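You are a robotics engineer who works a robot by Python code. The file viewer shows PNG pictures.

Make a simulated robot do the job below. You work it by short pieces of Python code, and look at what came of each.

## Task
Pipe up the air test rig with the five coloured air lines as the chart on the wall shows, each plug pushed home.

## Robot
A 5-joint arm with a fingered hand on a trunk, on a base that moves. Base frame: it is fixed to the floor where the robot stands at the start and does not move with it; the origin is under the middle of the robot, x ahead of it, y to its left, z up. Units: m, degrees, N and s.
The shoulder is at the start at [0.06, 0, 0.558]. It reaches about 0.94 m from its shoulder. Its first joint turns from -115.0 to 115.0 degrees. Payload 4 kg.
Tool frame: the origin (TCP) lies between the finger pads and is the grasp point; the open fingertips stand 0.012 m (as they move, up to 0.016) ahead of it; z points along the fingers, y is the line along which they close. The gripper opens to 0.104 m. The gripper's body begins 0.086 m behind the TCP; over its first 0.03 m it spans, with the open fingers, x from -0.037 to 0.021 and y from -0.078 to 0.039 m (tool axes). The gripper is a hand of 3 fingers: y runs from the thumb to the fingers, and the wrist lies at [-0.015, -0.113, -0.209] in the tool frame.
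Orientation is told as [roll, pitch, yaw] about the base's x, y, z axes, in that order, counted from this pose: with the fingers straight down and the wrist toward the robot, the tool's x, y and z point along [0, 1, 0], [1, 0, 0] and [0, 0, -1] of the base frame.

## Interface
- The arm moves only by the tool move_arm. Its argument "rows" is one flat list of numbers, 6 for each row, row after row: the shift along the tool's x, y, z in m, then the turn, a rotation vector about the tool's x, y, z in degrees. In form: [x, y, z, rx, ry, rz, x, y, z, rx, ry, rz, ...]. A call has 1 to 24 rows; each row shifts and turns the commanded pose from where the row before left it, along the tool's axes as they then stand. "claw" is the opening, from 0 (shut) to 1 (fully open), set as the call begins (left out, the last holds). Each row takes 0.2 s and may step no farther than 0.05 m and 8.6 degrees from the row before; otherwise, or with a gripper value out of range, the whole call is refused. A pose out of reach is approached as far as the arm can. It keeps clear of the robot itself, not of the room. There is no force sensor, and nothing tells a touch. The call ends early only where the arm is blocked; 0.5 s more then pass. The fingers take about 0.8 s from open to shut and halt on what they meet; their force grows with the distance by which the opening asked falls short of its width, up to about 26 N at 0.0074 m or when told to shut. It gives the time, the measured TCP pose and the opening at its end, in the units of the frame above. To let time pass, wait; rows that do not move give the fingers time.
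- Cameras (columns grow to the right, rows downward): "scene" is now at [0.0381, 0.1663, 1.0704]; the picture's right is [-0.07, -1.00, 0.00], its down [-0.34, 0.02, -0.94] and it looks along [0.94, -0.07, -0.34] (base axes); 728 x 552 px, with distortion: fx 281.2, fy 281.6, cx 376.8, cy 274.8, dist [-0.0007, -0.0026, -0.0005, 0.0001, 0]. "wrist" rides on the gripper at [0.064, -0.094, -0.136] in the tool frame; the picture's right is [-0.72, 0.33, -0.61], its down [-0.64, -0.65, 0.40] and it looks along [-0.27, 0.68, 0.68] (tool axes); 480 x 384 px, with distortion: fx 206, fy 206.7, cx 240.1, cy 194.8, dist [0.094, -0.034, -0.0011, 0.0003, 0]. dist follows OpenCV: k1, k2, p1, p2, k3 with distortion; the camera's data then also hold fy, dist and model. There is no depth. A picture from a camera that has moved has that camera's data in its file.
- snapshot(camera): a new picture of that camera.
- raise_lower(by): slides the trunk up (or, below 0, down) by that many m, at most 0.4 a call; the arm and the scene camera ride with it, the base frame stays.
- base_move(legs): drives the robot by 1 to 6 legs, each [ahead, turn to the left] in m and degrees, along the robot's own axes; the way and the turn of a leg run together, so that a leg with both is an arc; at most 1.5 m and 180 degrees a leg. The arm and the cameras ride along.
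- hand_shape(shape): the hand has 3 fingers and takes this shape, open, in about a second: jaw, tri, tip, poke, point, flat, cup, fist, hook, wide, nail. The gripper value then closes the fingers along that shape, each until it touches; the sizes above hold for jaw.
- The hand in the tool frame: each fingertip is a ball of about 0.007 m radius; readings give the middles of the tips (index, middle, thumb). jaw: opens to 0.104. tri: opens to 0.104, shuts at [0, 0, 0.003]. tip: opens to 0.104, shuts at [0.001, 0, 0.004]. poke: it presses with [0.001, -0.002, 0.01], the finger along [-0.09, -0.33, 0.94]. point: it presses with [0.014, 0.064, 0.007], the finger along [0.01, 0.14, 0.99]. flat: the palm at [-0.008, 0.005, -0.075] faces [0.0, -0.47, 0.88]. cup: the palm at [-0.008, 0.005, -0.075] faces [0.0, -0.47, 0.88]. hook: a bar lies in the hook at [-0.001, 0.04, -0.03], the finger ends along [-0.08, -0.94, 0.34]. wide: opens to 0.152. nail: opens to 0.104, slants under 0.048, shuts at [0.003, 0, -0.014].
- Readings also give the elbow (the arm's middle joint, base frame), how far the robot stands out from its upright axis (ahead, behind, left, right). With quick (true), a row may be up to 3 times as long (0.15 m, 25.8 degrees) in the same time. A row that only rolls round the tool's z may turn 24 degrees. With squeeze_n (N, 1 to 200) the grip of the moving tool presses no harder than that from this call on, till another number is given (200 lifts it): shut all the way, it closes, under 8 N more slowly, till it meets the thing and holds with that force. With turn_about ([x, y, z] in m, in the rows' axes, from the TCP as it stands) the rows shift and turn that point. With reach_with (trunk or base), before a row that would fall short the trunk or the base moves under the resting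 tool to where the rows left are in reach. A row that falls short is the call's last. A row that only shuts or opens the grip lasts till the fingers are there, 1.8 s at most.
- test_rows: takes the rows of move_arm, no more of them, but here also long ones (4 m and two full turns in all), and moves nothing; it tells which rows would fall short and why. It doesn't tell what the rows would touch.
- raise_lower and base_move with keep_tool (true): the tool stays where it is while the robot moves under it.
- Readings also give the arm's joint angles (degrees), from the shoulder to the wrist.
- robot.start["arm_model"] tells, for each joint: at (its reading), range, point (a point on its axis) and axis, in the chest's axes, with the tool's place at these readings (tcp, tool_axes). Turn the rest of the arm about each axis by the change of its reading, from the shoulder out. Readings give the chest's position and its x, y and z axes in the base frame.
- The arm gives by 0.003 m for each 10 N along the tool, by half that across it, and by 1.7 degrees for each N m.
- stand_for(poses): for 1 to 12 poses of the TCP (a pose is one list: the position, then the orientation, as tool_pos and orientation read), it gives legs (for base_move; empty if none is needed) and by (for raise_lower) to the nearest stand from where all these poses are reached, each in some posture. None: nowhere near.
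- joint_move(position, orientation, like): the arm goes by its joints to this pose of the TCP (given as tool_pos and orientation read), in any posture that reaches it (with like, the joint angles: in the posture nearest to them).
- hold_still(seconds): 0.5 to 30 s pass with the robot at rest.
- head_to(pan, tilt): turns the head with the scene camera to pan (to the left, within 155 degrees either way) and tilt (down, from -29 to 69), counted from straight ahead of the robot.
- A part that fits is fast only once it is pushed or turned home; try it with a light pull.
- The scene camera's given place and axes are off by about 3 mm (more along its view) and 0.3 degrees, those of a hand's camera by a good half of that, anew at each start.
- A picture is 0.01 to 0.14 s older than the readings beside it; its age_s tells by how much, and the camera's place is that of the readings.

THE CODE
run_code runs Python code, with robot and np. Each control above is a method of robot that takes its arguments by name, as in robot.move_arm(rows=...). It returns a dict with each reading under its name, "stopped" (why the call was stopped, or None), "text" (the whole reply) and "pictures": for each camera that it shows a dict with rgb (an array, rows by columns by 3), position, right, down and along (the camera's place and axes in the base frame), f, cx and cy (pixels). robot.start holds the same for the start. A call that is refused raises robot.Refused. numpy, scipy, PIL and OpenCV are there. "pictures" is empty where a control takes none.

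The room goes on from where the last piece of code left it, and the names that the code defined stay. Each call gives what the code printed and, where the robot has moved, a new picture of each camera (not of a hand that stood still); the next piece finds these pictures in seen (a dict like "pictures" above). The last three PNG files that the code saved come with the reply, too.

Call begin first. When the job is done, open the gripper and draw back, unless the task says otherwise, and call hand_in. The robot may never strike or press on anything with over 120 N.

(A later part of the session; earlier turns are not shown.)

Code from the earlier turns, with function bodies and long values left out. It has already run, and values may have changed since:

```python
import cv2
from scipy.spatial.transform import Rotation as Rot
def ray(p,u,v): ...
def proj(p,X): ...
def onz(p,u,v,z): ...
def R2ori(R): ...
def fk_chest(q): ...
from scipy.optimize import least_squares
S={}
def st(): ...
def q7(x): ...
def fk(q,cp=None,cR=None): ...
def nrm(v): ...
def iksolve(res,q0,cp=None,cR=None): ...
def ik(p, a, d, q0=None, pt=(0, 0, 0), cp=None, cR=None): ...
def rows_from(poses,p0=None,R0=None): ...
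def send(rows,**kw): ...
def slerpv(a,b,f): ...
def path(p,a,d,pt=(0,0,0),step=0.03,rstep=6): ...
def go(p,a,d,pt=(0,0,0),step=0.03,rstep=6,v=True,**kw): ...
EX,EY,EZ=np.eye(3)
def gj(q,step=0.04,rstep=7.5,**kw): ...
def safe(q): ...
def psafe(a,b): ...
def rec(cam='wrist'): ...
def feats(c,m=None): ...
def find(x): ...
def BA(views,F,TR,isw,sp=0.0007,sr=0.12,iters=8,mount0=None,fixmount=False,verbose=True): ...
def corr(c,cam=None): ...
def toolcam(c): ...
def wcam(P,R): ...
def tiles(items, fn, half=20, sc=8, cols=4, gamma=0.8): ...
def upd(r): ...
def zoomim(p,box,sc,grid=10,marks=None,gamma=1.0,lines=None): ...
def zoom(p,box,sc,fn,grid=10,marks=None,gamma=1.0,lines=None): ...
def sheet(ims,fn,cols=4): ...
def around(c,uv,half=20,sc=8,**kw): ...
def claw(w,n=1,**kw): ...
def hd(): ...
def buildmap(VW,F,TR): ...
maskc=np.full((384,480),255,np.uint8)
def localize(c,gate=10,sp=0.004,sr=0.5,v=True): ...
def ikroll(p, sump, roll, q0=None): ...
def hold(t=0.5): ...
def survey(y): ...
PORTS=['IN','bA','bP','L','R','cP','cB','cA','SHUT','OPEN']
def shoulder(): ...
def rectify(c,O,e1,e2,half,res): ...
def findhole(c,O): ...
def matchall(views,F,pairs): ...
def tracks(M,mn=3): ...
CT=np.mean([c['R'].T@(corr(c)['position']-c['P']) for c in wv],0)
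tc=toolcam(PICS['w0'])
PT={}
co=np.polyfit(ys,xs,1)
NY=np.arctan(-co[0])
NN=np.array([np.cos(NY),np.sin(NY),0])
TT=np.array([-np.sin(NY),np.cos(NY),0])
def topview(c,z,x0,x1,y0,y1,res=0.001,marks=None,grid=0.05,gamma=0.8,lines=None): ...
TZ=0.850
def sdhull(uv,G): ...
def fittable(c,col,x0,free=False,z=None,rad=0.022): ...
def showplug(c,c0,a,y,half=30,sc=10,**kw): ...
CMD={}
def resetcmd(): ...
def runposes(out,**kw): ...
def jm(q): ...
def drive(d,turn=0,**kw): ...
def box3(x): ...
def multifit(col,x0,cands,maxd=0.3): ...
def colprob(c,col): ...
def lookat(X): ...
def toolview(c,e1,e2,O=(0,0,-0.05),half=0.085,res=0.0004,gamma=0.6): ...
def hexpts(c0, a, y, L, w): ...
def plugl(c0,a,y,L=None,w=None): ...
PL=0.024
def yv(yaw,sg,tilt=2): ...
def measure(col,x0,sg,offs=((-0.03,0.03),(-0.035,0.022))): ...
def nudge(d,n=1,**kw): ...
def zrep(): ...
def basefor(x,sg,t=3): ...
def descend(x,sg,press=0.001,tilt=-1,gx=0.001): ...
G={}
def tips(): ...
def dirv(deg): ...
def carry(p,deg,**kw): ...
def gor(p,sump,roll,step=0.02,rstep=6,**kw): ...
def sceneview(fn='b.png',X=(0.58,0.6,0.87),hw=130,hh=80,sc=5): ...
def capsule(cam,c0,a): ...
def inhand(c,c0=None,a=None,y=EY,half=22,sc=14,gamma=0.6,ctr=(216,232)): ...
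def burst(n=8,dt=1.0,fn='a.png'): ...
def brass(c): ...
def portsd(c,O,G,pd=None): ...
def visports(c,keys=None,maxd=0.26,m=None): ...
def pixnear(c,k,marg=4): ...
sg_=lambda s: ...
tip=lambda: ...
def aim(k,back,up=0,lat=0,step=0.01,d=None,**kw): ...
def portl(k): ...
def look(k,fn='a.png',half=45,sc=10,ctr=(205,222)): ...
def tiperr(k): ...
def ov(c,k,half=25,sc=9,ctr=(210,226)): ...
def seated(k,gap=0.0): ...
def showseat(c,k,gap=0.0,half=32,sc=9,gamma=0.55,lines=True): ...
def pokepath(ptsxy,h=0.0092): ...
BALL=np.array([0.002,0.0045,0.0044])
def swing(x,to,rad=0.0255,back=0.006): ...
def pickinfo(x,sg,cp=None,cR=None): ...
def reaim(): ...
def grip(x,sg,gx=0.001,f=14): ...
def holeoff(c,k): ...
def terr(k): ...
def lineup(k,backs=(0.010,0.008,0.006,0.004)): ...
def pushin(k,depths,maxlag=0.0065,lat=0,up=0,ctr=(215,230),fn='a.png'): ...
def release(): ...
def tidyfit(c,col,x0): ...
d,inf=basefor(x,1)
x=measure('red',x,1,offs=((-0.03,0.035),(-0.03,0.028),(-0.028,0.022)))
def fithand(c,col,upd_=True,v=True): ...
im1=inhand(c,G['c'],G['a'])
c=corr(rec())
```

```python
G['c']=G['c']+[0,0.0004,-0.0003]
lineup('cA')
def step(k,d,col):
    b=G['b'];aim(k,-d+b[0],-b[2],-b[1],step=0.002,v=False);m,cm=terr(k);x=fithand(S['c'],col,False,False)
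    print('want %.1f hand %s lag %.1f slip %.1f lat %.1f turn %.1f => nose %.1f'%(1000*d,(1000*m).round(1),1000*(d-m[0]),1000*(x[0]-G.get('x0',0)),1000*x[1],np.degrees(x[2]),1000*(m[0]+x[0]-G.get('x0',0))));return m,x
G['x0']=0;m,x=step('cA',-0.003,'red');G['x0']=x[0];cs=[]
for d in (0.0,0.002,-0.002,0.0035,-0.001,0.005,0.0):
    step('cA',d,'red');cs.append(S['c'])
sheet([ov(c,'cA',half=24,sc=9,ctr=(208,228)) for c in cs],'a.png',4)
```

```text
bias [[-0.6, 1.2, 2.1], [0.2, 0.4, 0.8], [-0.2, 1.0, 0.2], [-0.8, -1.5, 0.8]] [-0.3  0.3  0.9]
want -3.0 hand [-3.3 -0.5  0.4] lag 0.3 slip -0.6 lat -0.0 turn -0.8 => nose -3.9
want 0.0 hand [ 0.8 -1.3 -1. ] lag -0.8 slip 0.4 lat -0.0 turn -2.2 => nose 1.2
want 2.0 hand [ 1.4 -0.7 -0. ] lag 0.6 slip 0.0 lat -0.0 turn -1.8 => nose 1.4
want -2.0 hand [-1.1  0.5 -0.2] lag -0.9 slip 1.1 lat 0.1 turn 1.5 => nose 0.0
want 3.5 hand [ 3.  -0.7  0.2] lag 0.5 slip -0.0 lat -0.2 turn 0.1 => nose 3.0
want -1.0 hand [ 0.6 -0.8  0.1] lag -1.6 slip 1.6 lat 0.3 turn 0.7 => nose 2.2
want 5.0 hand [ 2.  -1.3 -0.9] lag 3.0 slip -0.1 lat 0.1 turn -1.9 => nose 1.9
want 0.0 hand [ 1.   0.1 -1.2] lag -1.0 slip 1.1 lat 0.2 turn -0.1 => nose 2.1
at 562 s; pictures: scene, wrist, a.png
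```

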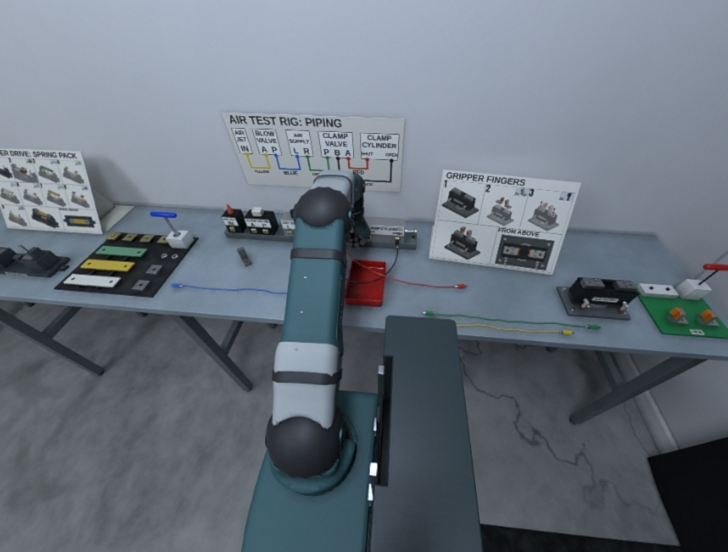

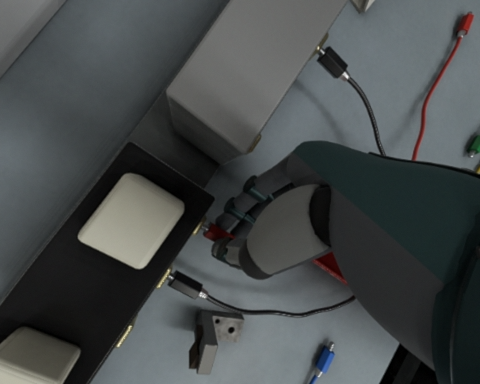

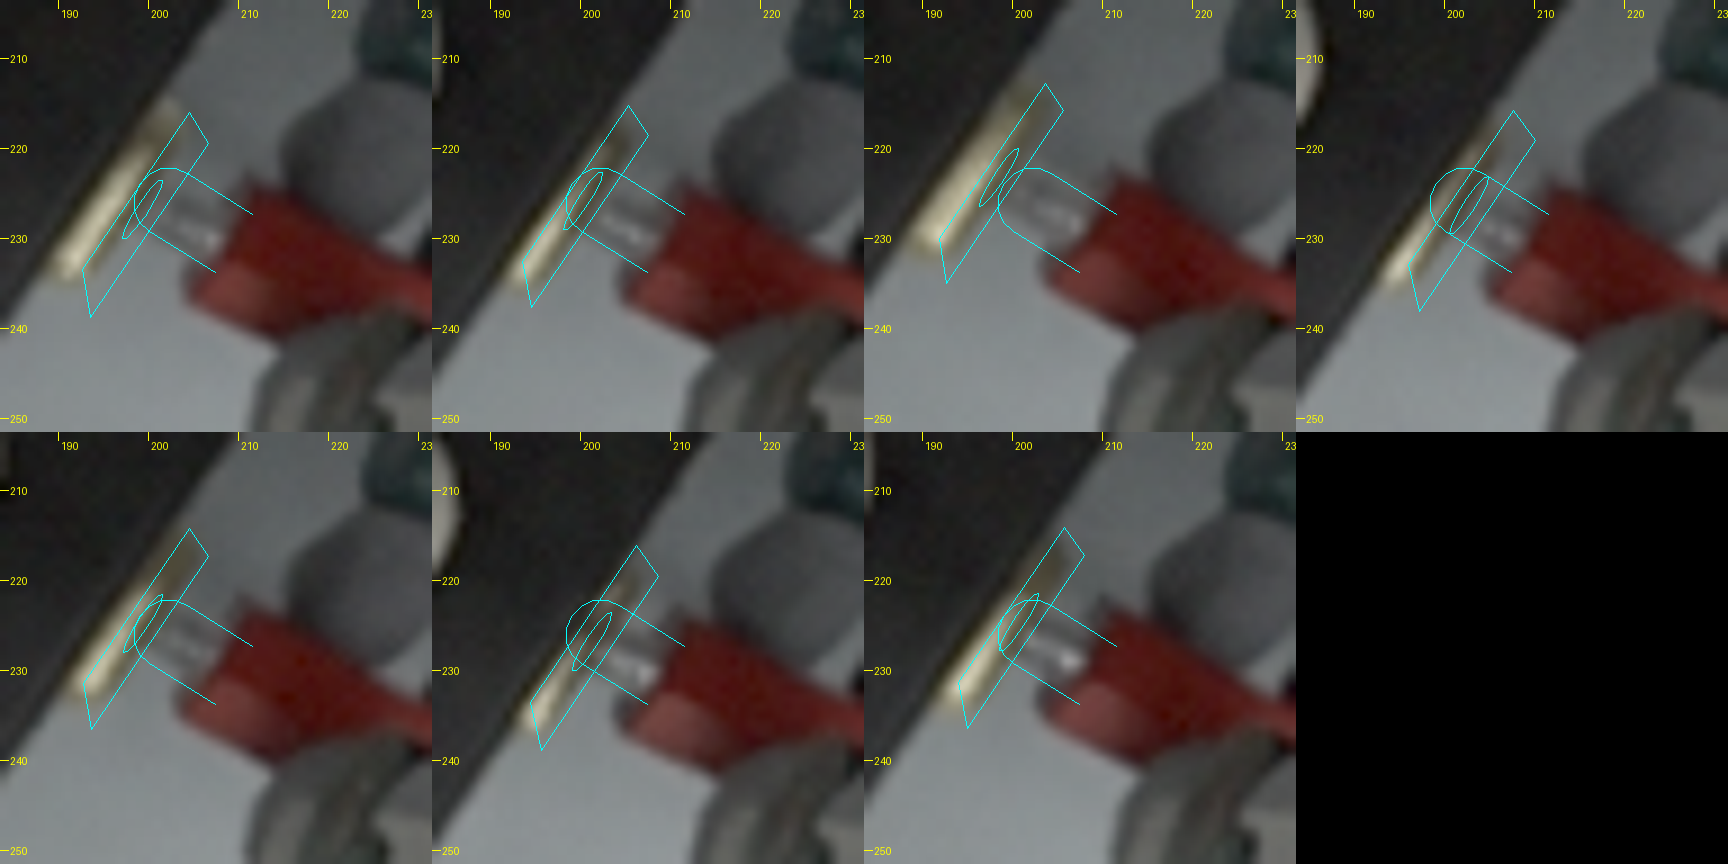

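```python
def track(ref,c,ctr,half,srch=14,chan=None):
    g=lambda p:cv2.resize((p['rgb'].astype(np.float32).mean(2) if chan is None else colprob(p,chan).astype(np.float32)),None,fx=4,fy=4,interpolation=cv2.INTER_CUBIC)
    A,B=g(ref),g(c);u,v=int(ctr[0]*4),int(ctr[1]*4);h=half*4;s_=srch*4
    T=A[v-h:v+h,u-h:u+h];Wn=B[max(0,v-h-s_):v+h+s_,max(0,u-h-s_):u+h+s_]
    r=cv2.matchTemplate(Wn,T,cv2.TM_CCOEFF_NORMED);i,j=np.unravel_index(r.argmax(),r.shape)
    return np.array([j+max(0,u-h-s_)-(u-h),i+max(0,v-h-s_)-(v-h)])/4
def px2mm(c,X,d):
    J=np.c_[proj(c,X+NN*0.001)-proj(c,X),proj(c,X+TT*0.001)-proj(c,X)];return np.linalg.solve(J,d)
ref=cs[0];Xr=PT['cB']-NN*0.02;ur=proj(ref,Xr)
def rel(c):
    h=-px2mm(ref,Xr,track(ref,c,ur,13));p=px2mm(ref,PT['cA']-NN*0.012,track(ref,c,(209,230),9,8,'red'))
    return 'hand %s slip %s nose %.1f'%(h.round(1),p.round(1),h[0]+p[0])
for d,c in zip((0.0,0.002,-0.002,0.0035,-0.001,0.005,0.0),cs): print(1000*d,rel(c))
cs2=[]
for d in (-0.004,0.006,0.001,0.008,0.003,0.010,0.003):
    b=G['b'];aim('cA',-d+b[0],-b[2],-b[1],step=0.002,v=False);m,cm=terr('cA');cs2.append(S['c']);print(1000*d,(1000*m).round(1),rel(S['c']))
sheet([ov(c,'cA',half=24,sc=9,ctr=(208,228)) for c in cs2],'a.png',4)
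```

```text
0.0 hand [ 0. -0.] slip [-0.  0.] nose 0.0
2.0 hand [1.4 0.3] slip [-0.5 -0. ] nose 0.9
-2.0 hand [-1.2  1.7] slip [ 0.7 -0.7] nose -0.5
3.5 hand [2.  0.8] slip [-0.5 -0.3] nose 1.5
-1.0 hand [0.2 1.6] slip [ 1.  -0.8] nose 1.3
5.0 hand [ 2.5 -0. ] slip [-0.5 -0.3] nose 2.0
0.0 hand [1.4 0.9] slip [ 0.6 -0.6] nose 2.0
-4.0 [-3.1  0.3 -1. ] hand [-2.4  1.2] slip [-0.1  0.9] nose -2.5
6.0 [ 1.7 -1.4 -2.6] hand [ 3.3 -0.7] slip [-4.   1.2] nose -0.7
1.0 [ 0.2 -0.3 -1.4] hand [0.8 0.4] slip [-2.   1.4] nose -1.1
8.0 [ 8.6  0.1 -0.8] hand [8.8 1.4] slip [-3.2  5.6] nose 5.7
3.0 [ 4.2  0.7 -1. ] hand [4.5 1.4] slip [-1.6  6.5] nose 2.9
10.0 [ 9.9  0.2 -1. ] hand [10.2  1.4] slip [-4.   5.1] nose 6.2
3.0 [ 3.7 -2.  -1.1] hand [3.7 0.3] slip [ 9.  -1.7] nose 12.6
at 575 s; pictures: scene, wrist, a.png
```

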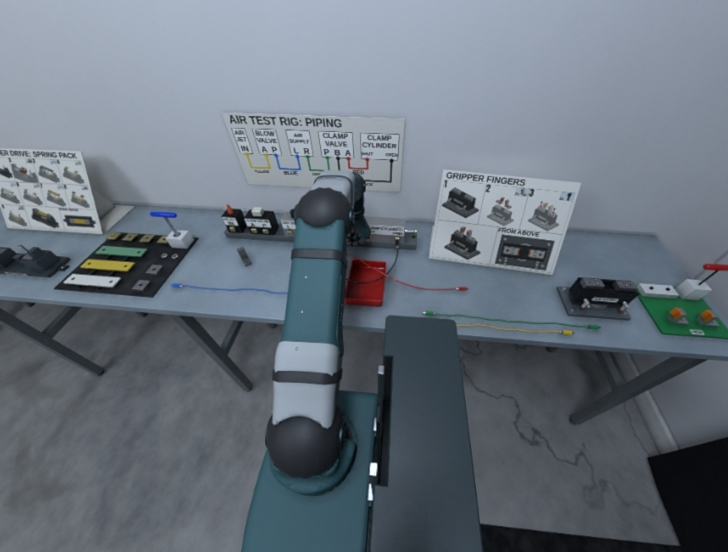

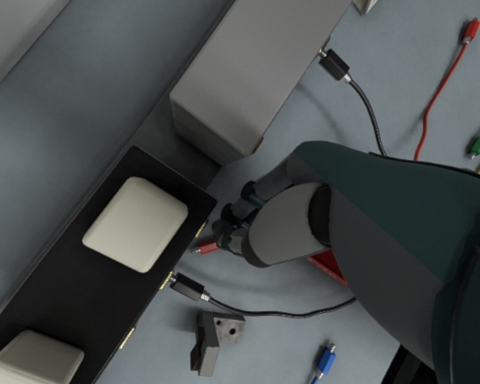

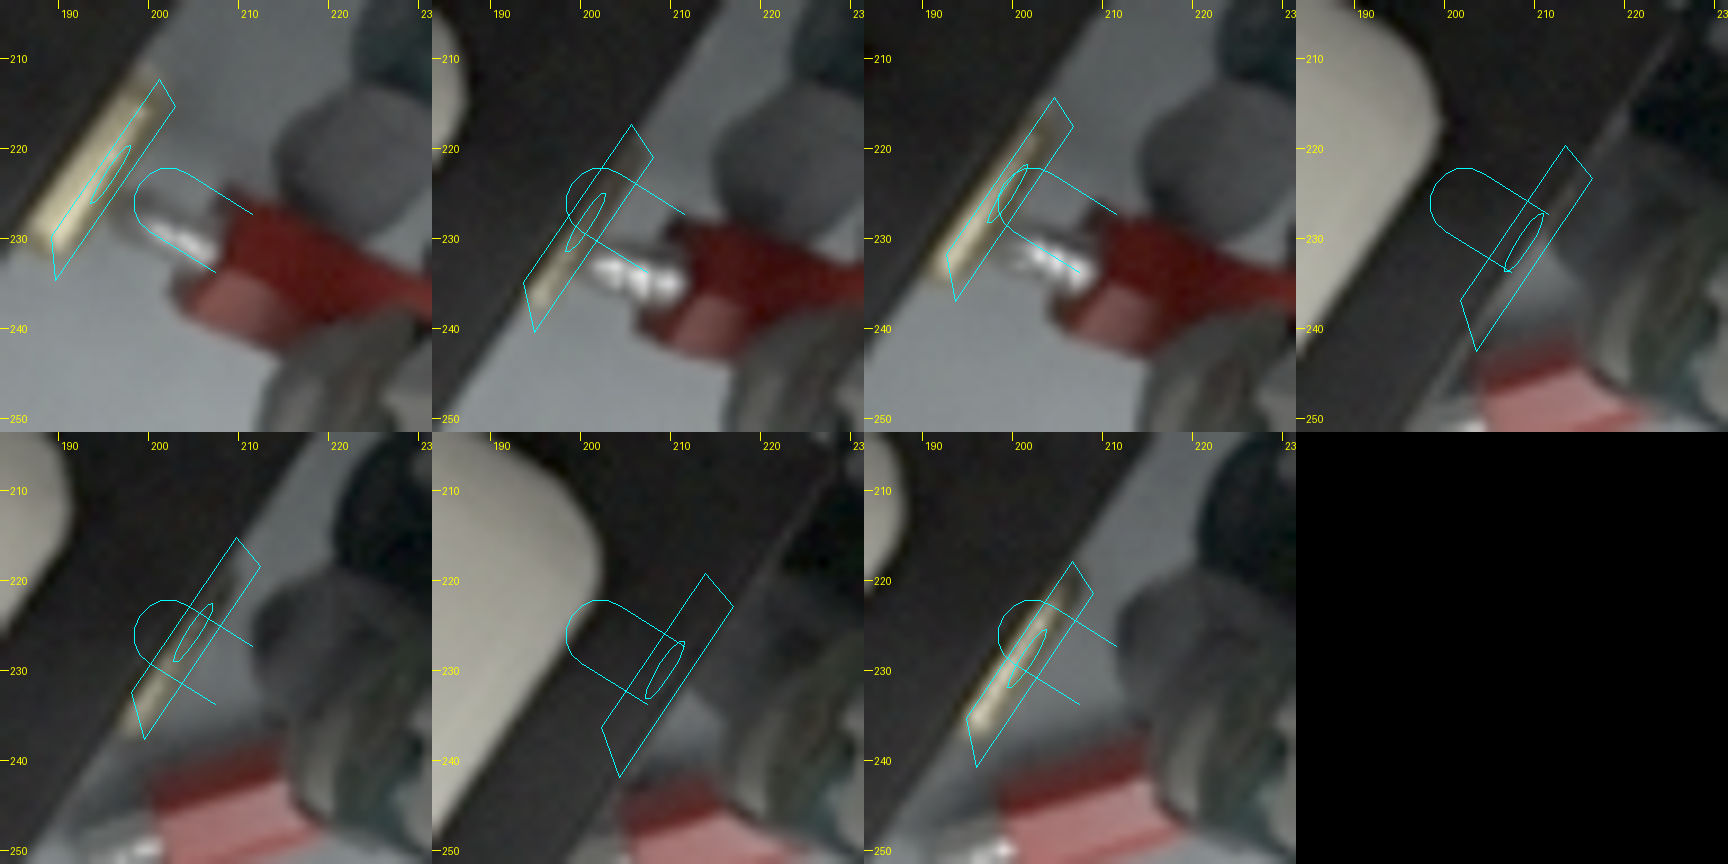

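```python
tips();c1=rec()
nudge(-NN*0.02+EZ*0.01,5);hold();c2=corr(rec());tips()
sheet([around(c1,(215,245),40,8,gamma=0.6),around(c2,(215,245),40,8,gamma=0.6)],'a.png')
sceneview('b.png',X=(0.64,0.33,0.88),hw=60,hh=45,sc=8);
```

```text
open 0.0001 [[9.3, 2.8, 3.9], [-9.3, 2.1, 2.5], [0.9, -3.0, 1.7]]
open 0.0001 [[9.3, 2.8, 3.9], [-9.3, 2.1, 2.5], [0.9, -3.0, 1.7]]
at 577 s; pictures: scene, wrist, a.png, b.png
```

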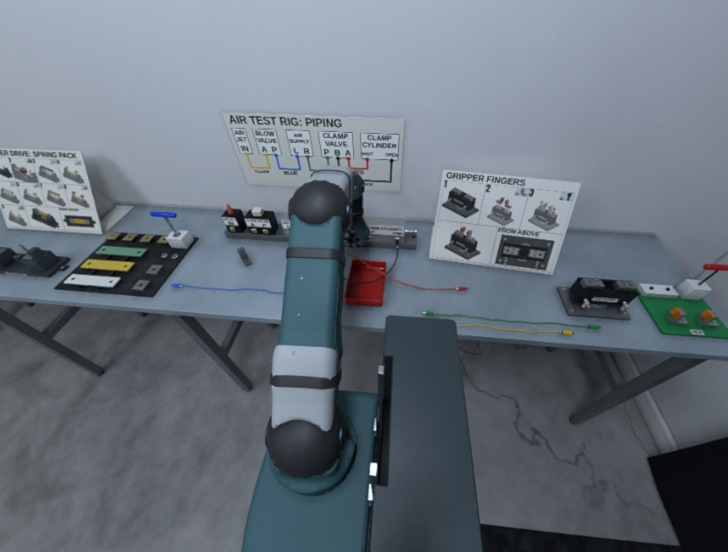

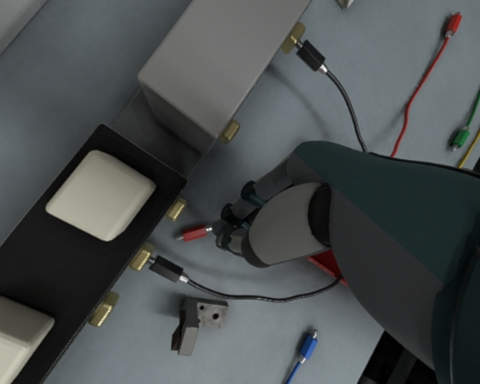

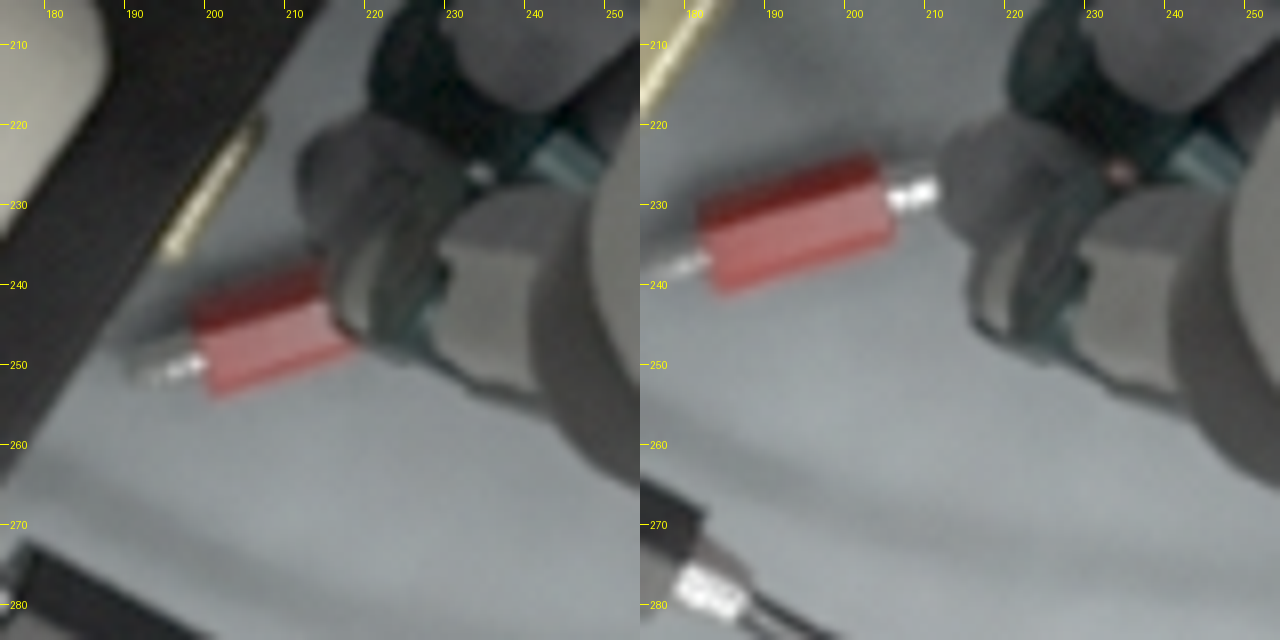

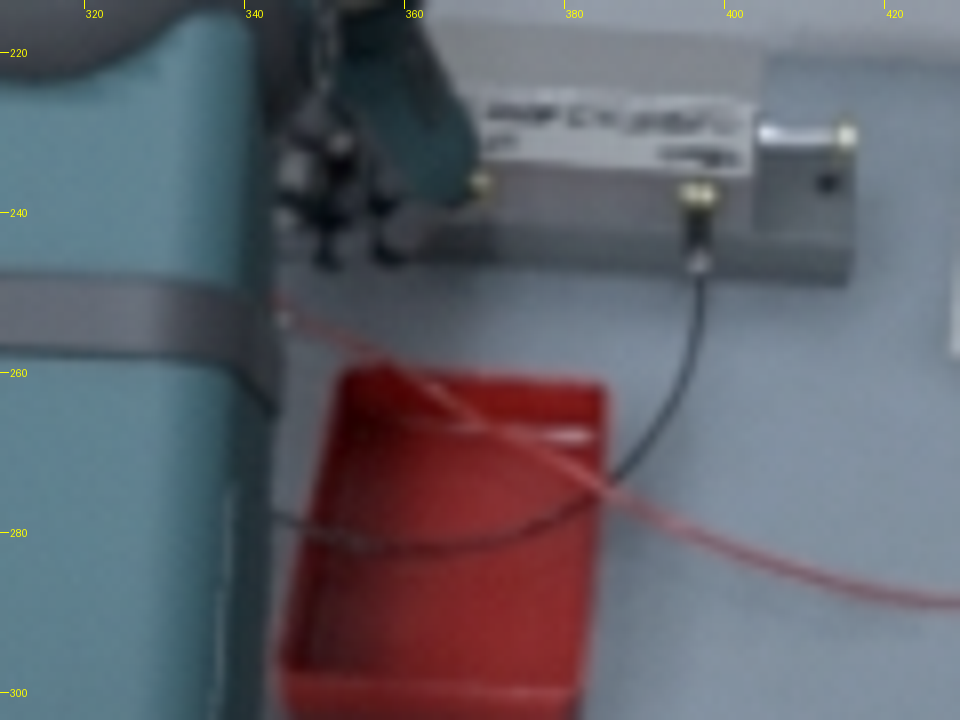

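```python
nudge(-NN*0.02+EZ*0.04,3);claw(0.028,squeeze_n=200)
gor([0.62,0.385,0.965],160,55);hold();c=corr(rec())
x=tidyfit(c,'red',list(onz(c2,194,234,0.856)[:2])+[np.radians(55)])
sheet([topview(c,0.856,0.50,0.76,0.30,0.58,0.0004,grid=0.02,lines=plugl([x[0],x[1],0.856],dirv(np.degrees(x[2])),dirv(np.degrees(x[2])+90)))],'a.png')
```

```text
red [0.6897 0.4403] 52.0
at 582 s; pictures: scene, wrist, a.png
```

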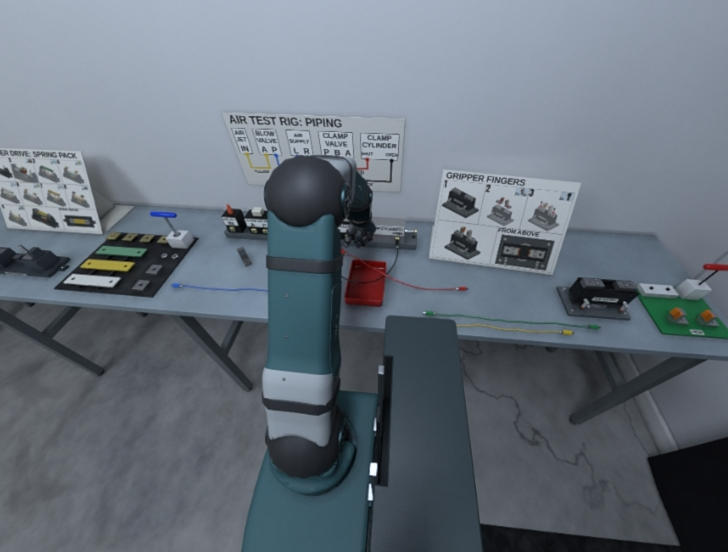

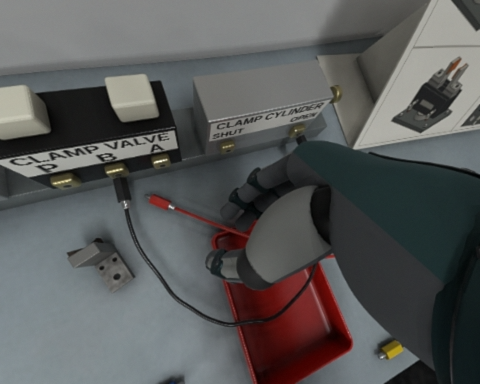

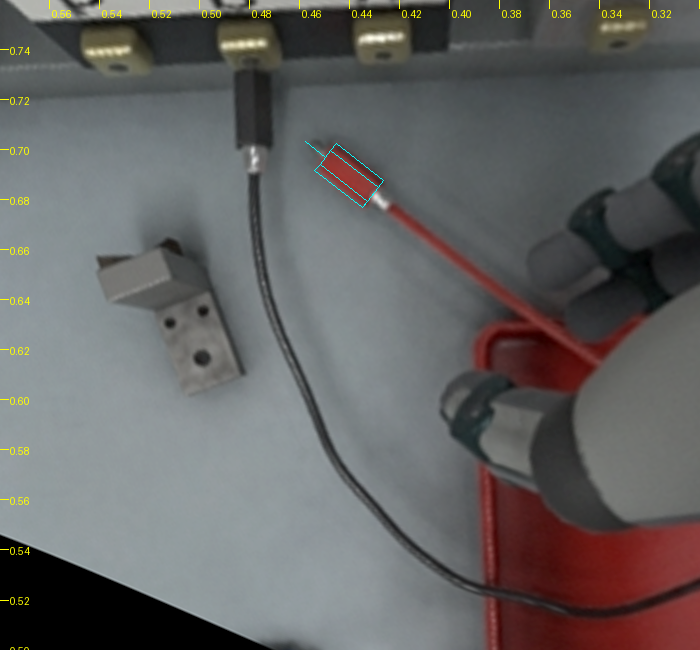

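```python
drive(0.11);print(shoulder(),hd())
upd(robot.hand_shape(shape='poke'));tips()
def gob(ballp,sump,roll,**kw):
    q=S['q']
    P=np.array(ballp,float)
    for _ in range(3):
        q,e=ikroll(P,sump,roll,q);P=np.array(ballp)-fk(q)[1]@BALL
    return gor(P,sump,roll,**kw)
gob([0.69,0.437,0.95],125,0);gob([0.700,0.434,0.885],118,0,step=0.015);hold()
c=corr(rec());print(1000*(S['p']-CMD['p']),S['p']+S['R']@BALL)
around(c,(220,235),60,6,gamma=0.6).save('a.png')
```

```text
[0.0465 0.4413 1.0968] 93.27928433375199
open 0.0 [[1.4, 6.9, 5.4], [-9.2, -3.9, -42.4], [10.1, 1.2, -40.9]]
[ 2.1945 -3.5152 -0.3191] [0.7022 0.4304 0.8847]
at 590 s; pictures: scene, wrist, a.png
```

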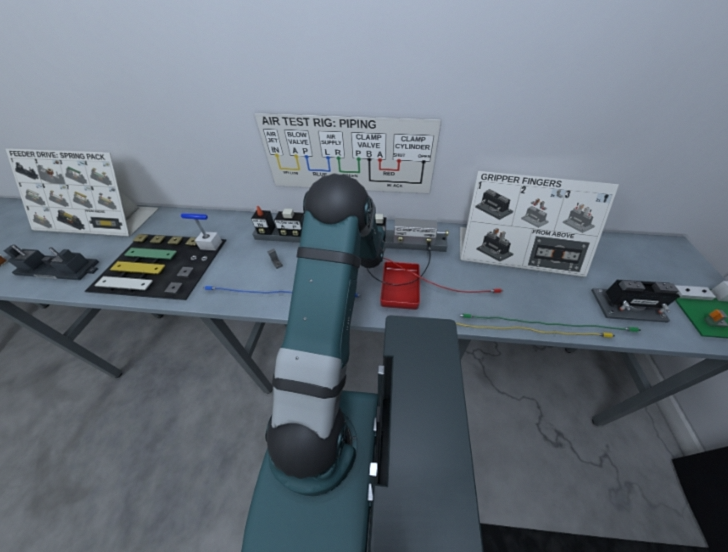

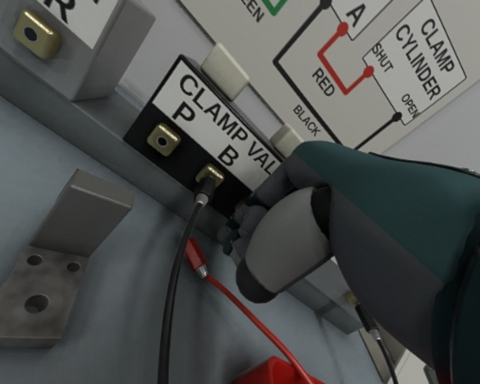

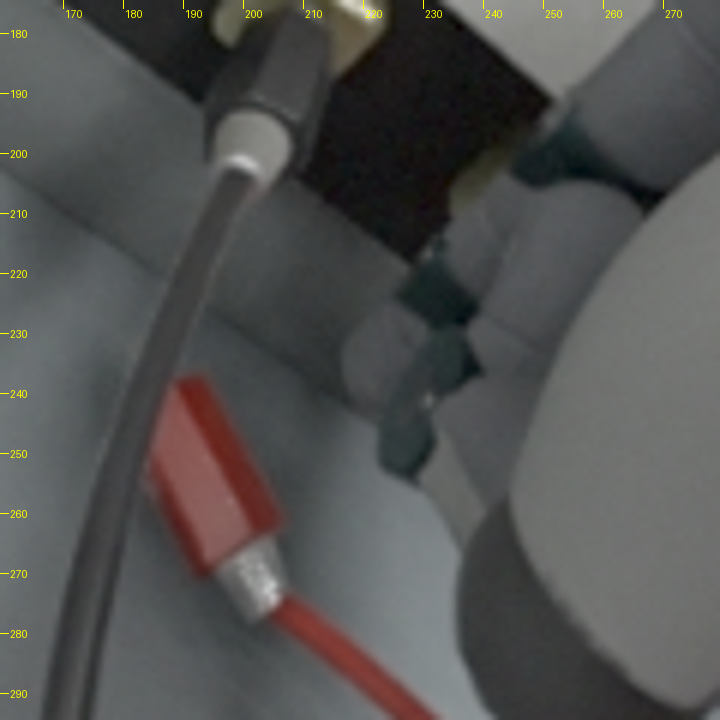

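```python
print(proj(tc,BALL),proj(tc,[0.0016,0.0003,0.0034]))
def drive(d,turn=0,**kw):
    r=upd(robot.base_move(legs=[[float(d),float(turn)]],**kw));hold();resetcmd();return r
resetcmd();BALL=np.array([0.002,0.002,0.0044])
gob([0.7085,0.437,0.875],118,0,step=0.005);gob([0.7085,0.437,0.859],118,0,step=0.004);hold();print(S['p']+S['R']@BALL)
gob([0.685,0.444,0.859],120,0,step=0.003);gob([0.664,0.446,0.859],124,0,step=0.003);hold()
gob([0.668,0.440,0.93],130,0,step=0.015)
gor([0.62,0.385,0.965],160,55);upd(robot.hand_shape(shape='tri'));claw(0.028);hold();c=corr(rec())
sheet([topview(c,0.856,0.50,0.76,0.30,0.58,0.0004,grid=0.02)],'a.png')
```

```text
[226.3495 231.7259] [225.4868 235.673 ]
[0.7058 0.4344 0.8778]
at 606 s; pictures: scene, wrist, a.png
```

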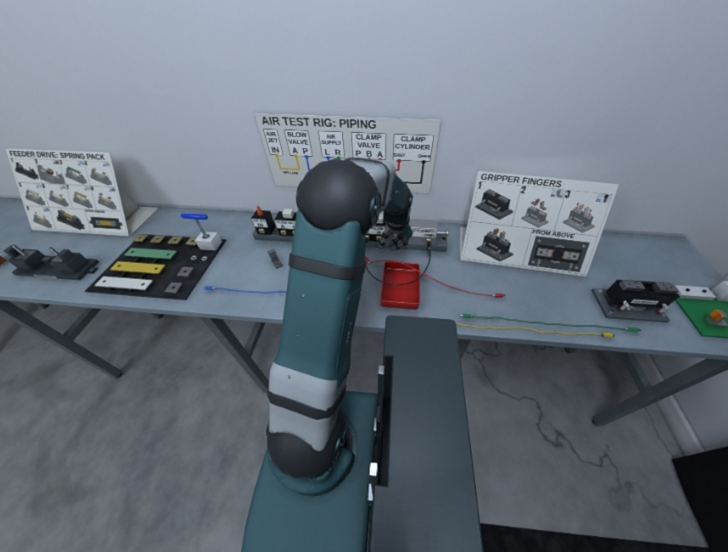

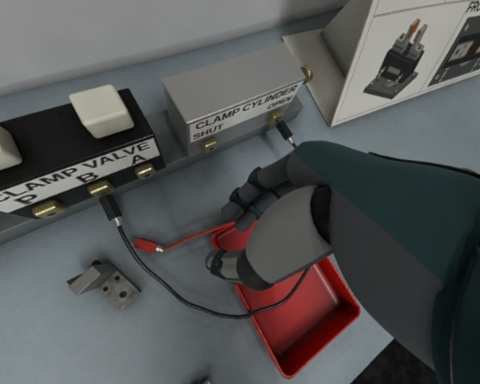

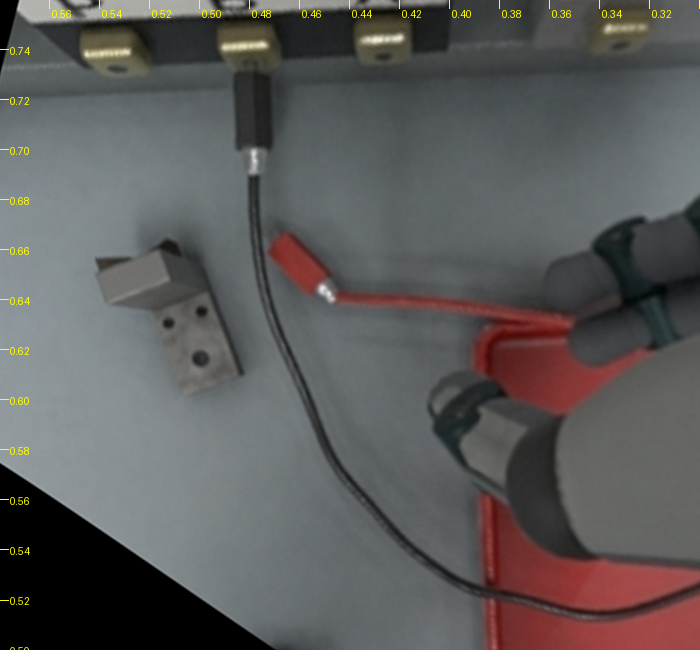

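```python
gor([0.58,0.40,0.99],150,15)
drive(-0.42);print(shoulder(),hd())
gor([0.57,-0.03,0.96],150,15);hold();c=corr(rec())
sheet([topview(c,0.856,0.42,0.72,-0.10,0.28,0.0005,grid=0.02)],'a.png')
def findplug(c,col,near,rad=0.06):
    f=colprob(c,col);m=(f>0.5).astype(np.uint8)&(maskc>0);dt=cv2.distanceTransform(m,cv2.DIST_L2,5)
    vs,us=np.nonzero(dt>0);best=None
    for u,v in zip(us,vs):
        if dt[v,u]<2.5: continue
        X=onz(c,u,v,TZ+0.006);sc=dt[v,u]*np.linalg.norm(X-c['position'])/c['f']
        if np.linalg.norm(X[:2]-np.array(near[:2]))<rad and 0.003<sc<0.009 and (best is None or sc>best[0]): best=(sc,X)
    return best[1]
X=findplug(c,'red',[0.58,0.02],0.1);print(X)
```

```text
[0.0706 0.0272 1.0972] 93.2964829768818
[0.5577 0.0082 0.856 ]
at 613 s; pictures: scene, wrist, a.png
```

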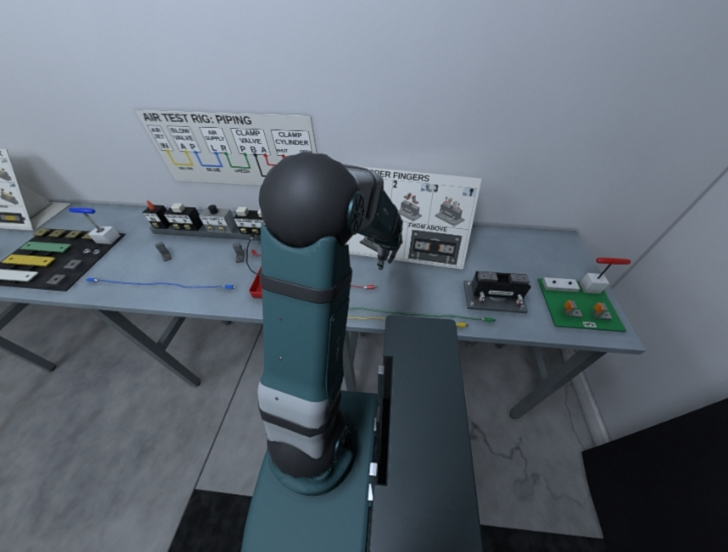

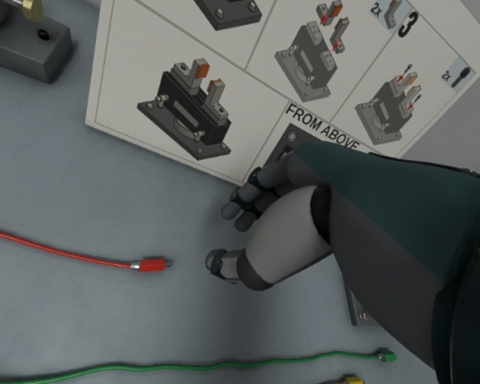

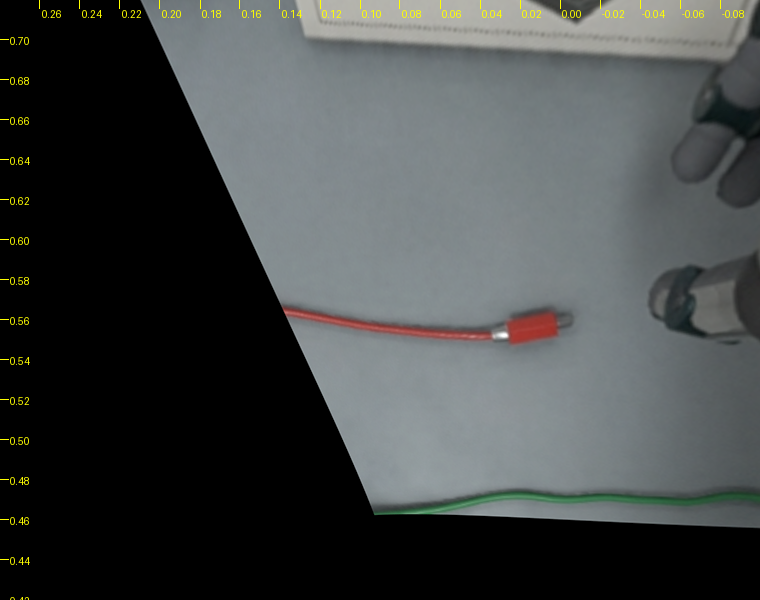

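```python
x=measure('red',[0.556,0.014,np.radians(-79)],-1,offs=((-0.02,0.035),));x[2]=np.radians(-86);print(pickinfo(x,-1))
grip(x,-1,gx=0.001,f=10)
a_,y_=yv(np.radians(-90),-1,-1)
go([0.556,x[1]-0.036,TZ+0.012],EY,y_,G['c'],step=0.008)
go([0.556,x[1]-0.036,TZ+0.0075],EY,y_,G['c'],step=0.003)
claw(0.028);nudge([0,0,0.05],2)
gor([0.56,0.0,0.99],150,15)
drive(0.37);print(shoulder(),hd())
gor([0.62,0.385,0.965],160,55);hold();c=corr(rec())
sheet([topview(c,0.856,0.50,0.76,0.30,0.58,0.0004,grid=0.02)],'a.png')
```

```text
fit [0.5576 0.0125] -79.2 read err [1.3 0.1 1.4]
(array([ 96.0913,  27.9491,   0.    , 126.6642,   0.    , -11.267 ,  -8.5132]), 3.1844552780640673e-16, np.float64(4.844894252015692))
err [0.  1.4 1.1]
at [1.  1.8 1.7] tips z [7.9, 9.1, 9.8]
plug in tool [-0.0025 -0.0011  0.0069] [-0.9962  0.0017  0.0871]
open 0.0096 [[8.7, 9.6, 3.2], [-8.1, 8.6, 3.5], [0.4, -12.9, 2.8]]
go err mm [-1.4116  1.7581 -0.2802] deg 0.20 q [100.1  27.  126.2  -9.7  -8.6] open 0.0094
go err mm [-1.0114 -0.9534  1.5253] deg 0.20 q [100.3  27.9 126.1 -10.4  -8.7] open 0.0094
[0.049  0.3913 1.0975] 93.39403902987517
at 635 s; pictures: scene, wrist, b.png, a.png
```

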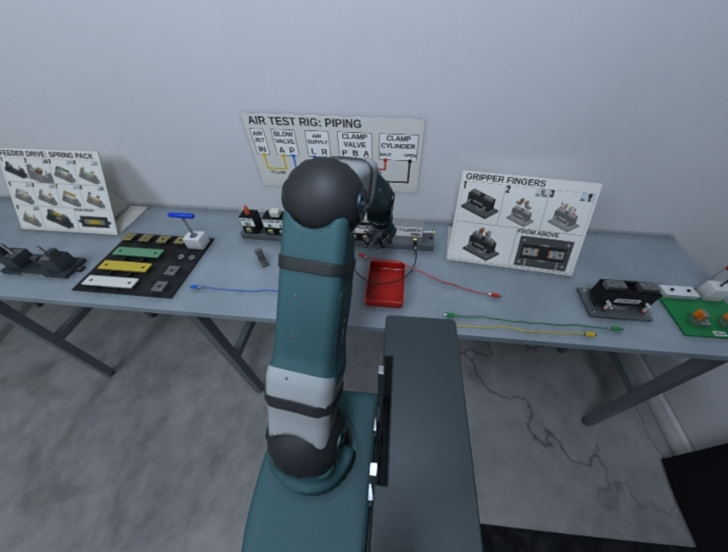

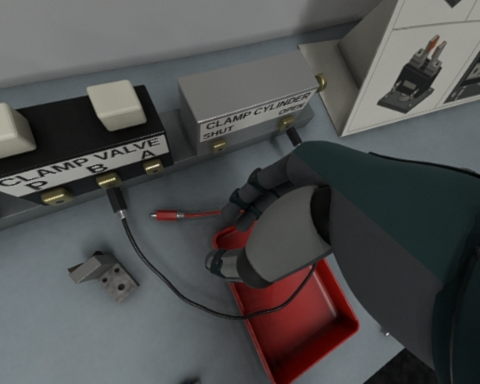

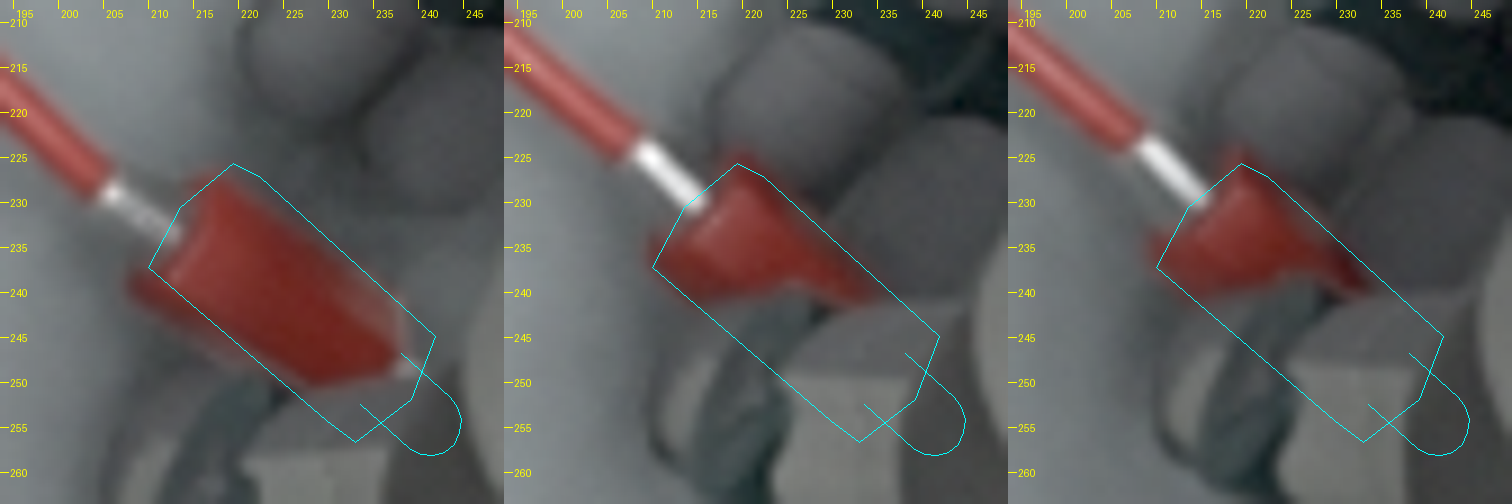

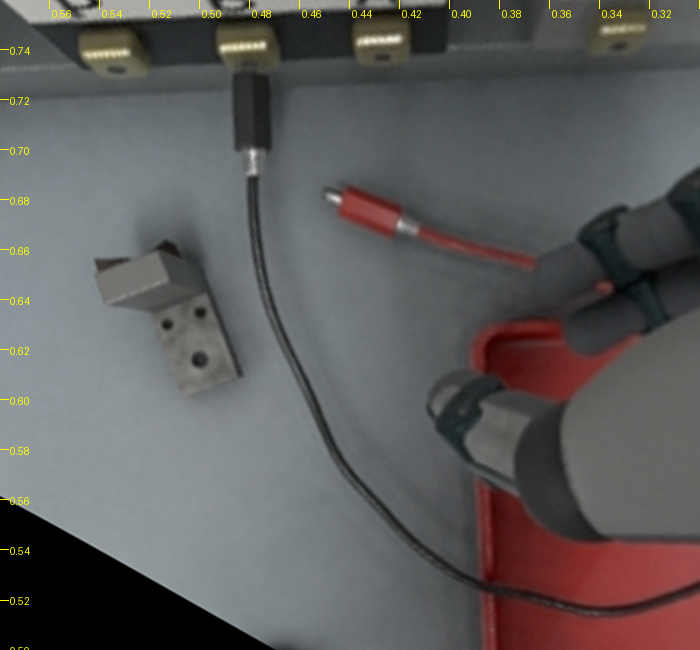

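```python
def onface(c,u,v,off=0.0075):
    o,d=ray(c,u,v);return o+d*((PT['cA']+NN*off-o)@NN)/(d@NN)
print(onface(c,198,122),onface(c,163,133),onface(c,314,93))
x=tidyfit(c,'red',[0.675,0.431,np.radians(69)])
def obb(ctr,yaw,half): return (np.array(ctr,float),Rot.from_euler('z',yaw).as_matrix(),np.array(half,float))
def rigbox(y0,y1,n0,n1,z0,z1):
    ym=(y0+y1)/2;O=np.array([np.polyval(co,ym),ym,(z0+z1)/2])+NN*(n0+n1)/2;return obb(O,NY,[(n1-n0)/2,(y1-y0)/2,(z1-z0)/2])
OBS={'table':obb([0.65,0.5,0.80],NY,[0.26,1.3,0.05]),'rail':rigbox(0.175,0.91,0.005,0.07,0.85,0.876),'blocks':rigbox(0.22,0.89,0.0072,0.065,0.85,0.957),'buttons':rigbox(0.40,0.88,0.015,0.055,0.95,0.99),
 'tray':obb([0.5465,0.328,0.8675],np.radians(3.3),[0.084,0.060,0.0175]),'clip2':obb([0.647,0.511,0.8745],np.radians(20),[0.011,0.013,0.025]),'clip2f':obb([0.625,0.503,0.855],np.radians(20),[0.02,0.012,0.005]),
 'clip1':obb([0.612,0.787,0.8745],np.radians(38),[0.011,0.013,0.025]),'clip1f':obb([0.594,0.771,0.855],np.radians(38),[0.02,0.012,0.005])}
for k in PORTS: OBS['port'+k]=rigbox(PT[k][1]-0.0085,PT[k][1]+0.0085,0,0.008,0.8964,0.9134)
def addplug(k): OBS['plug'+k]=rigbox(PT[k][1]-0.007,PT[k][1]+0.007,-0.038,0,0.898,0.912)
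addplug('cB');addplug('OPEN')
def chain(ps,n=3):
    ps=np.array(ps,float);return np.vstack([a+(b-a)*f for a,b in zip(ps,ps[1:]) for f in np.arange(n)/n]+[ps[-1]])
BODY=np.vstack([chain([[-.008,.012,-.088,.02],[-.01,-.04,-.115,.028],[-.015,-.07,-.155,.038],[-.015,-.113,-.209,.05]]),[[.062,-.095,-.14,.022]]])
def handmodel(shape,w=0.012):
    h=w/2+0.007
    if shape=='poke':
        return np.vstack([chain([[.002,.002,.004,.007],[.004,.012,-.016,.0085],[.006,.029,-.032,.0095],[.010,.029,-.075,.012]]),chain([[-.009,-.004,-.043,.007],[-.011,.02,-.03,.009],[-.014,.029,-.075,.012]]),chain([[.011,0,-.04,.007],[.008,-.02,-.03,.01],[.005,-.04,-.05,.013],[.006,-.035,-.08,.018]]),BODY])
    d=h-0.013
    return np.vstack([chain([[s_*.0087,h,.004,.007],[s_*.0092,.025+d*.8,-.012,.0085],[x1,.036+d*.55,-.033,.0095],[x2,.029,-.075,.012]]) for s_,x1,x2 in((1,.0095,.011),(-1,-.011,-.015))]+[chain([[0,-h,.004,.007],[0,-.021-d*.8,-.015,.009],[.002,-.031-d*.45,-.048,.012],[.006,-.03,-.08,.018]]),BODY])
def clear(P,R,hm,skip=('table',),n=3):
    X=P+hm[:,:3]@R.T;out={}
    for k,(ct,Rb,hf) in OBS.items():
        if k in skip: continue
        q=np.abs((X-ct)@Rb)-hf;d=np.linalg.norm(np.maximum(q,0),axis=1)+np.minimum(q.max(1),0)-hm[:,3]
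        out[k]=round(float(1000*d.min()),1)
    return sorted(out.items(),key=lambda t:t[1])[:n]
def poseb(ballp,sump,roll):
    q=S['q'];P=np.array(ballp,float)
    for _ in range(3):
        q,e=ikroll(P,sump,roll,q);P=np.array(ballp)-fk(q)[1]@BALL
    return fk(q)[:2]
hm=handmodel('poke')
print('earlier',clear(*poseb([0.7085,0.437,0.859],118,0),hm),clear(*poseb([0.7058,0.4344,0.8778],118,0),hm))
for sp,ro in((118,0),(112,0),(106,0),(135,45),(125,30),(150,70)):
    print(sp,ro,clear(*poseb([0.695,0.438,0.859],sp,ro),hm),clear(*poseb([0.665,0.44,0.859],sp,ro),hm))
for xx,yw in((0.675,69),(0.665,80),(0.655,85)):
    q,e=ik([xx,0.433,0.856],EY,yv(np.radians(yw),1,-1)[1],q7([90,20,110,15,0]),[0.001,0,0.005],S['cp']+[0,0.63*np.tan(np.radians(84-yw))+0.04,0]);print(xx,yw,clear(*fk(q,S['cp']+[0,0.63*np.tan(np.radians(84-yw))+0.04,0])[:2],handmodel('tri',0.022)))
```

```text
[0.7273 0.372  0.959 ] [0.7258 0.405  0.9571] [0.7341 0.227  0.9471]
red [0.6752 0.4321] 70.2
earlier [('blocks', -3.4), ('portcA', -2.7), ('rail', 5.0)] [('portcA', -2.6), ('blocks', -0.6), ('rail', 9.4)]
118 0 [('portcA', 5.8), ('plugcB', 7.9), ('blocks', 10.1)] [('plugcB', 7.1), ('tray', 33.1), ('portcA', 34.6)]
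112 0 [('plugcB', 8.3), ('portcA', 9.8), ('blocks', 14.8)] [('plugcB', 8.9), ('tray', 30.8), ('clip2f', 36.5)]
106 0 [('plugcB', 8.2), ('portcA', 14.1), ('portcB', 18.7)] [('plugcB', 11.6), ('tray', 27.4), ('clip2f', 34.4)]
135 45 [('portcA', 1.6), ('blocks', 5.5), ('rail', 10.4)] [('tray', 21.9), ('portcA', 28.5), ('plugcB', 30.2)]
125 30 [('portcA', 0.2), ('blocks', 7.4), ('rail', 14.8)] [('tray', 23.3), ('plugcB', 26.0), ('portcA', 30.0)]
150 70 [('rail', 9.1), ('blocks', 11.1), ('plugcB', 11.7)] [('tray', 15.3), ('plugcB', 24.6), ('rail', 38.7)]
0.675 69 [('portcA', -5.3), ('blocks', 1.0), ('rail', 5.9)]
0.665 80 [('portcA', 2.9), ('blocks', 9.8), ('rail', 13.8)]
0.655 85 [('portcA', 12.9), ('plugcB', 15.0), ('blocks', 19.7)]
at 635 s; pictures: none, as the robot has not moved
```

```python
def lag(): hold();return 1000*(S['p']-CMD['p'])
def guard(lim=4):
    e=lag()
    if np.linalg.norm(e)>lim:
        nudge(e/1000+[0,0,0.003]);raise Exception(f'lag {e}')
upd(robot.hand_shape(shape='poke'))
gob([0.68,0.432,0.95],125,0);gob([0.694,0.430,0.885],112,0,step=0.015);hold();print(lag());resetcmd()
for z in (0.872,0.864,0.859):
    gob([0.695,0.430,z],112,0,step=0.004);guard()
gob([0.680,0.434,0.859],113,0,step=0.003);guard();gob([0.667,0.436,0.859],115,0,step=0.003);guard()
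gob([0.670,0.435,0.93],125,0,step=0.015)
gor([0.62,0.385,0.965],160,55);upd(robot.hand_shape(shape='tri'));claw(0.026);hold();c=corr(rec())
sheet([topview(c,0.856,0.58,0.76,0.32,0.54,0.0004,grid=0.02)],'a.png')
```

```text
[ 1.4965  3.1362 -0.4593]
at 659 s; pictures: scene, wrist, a.png
```

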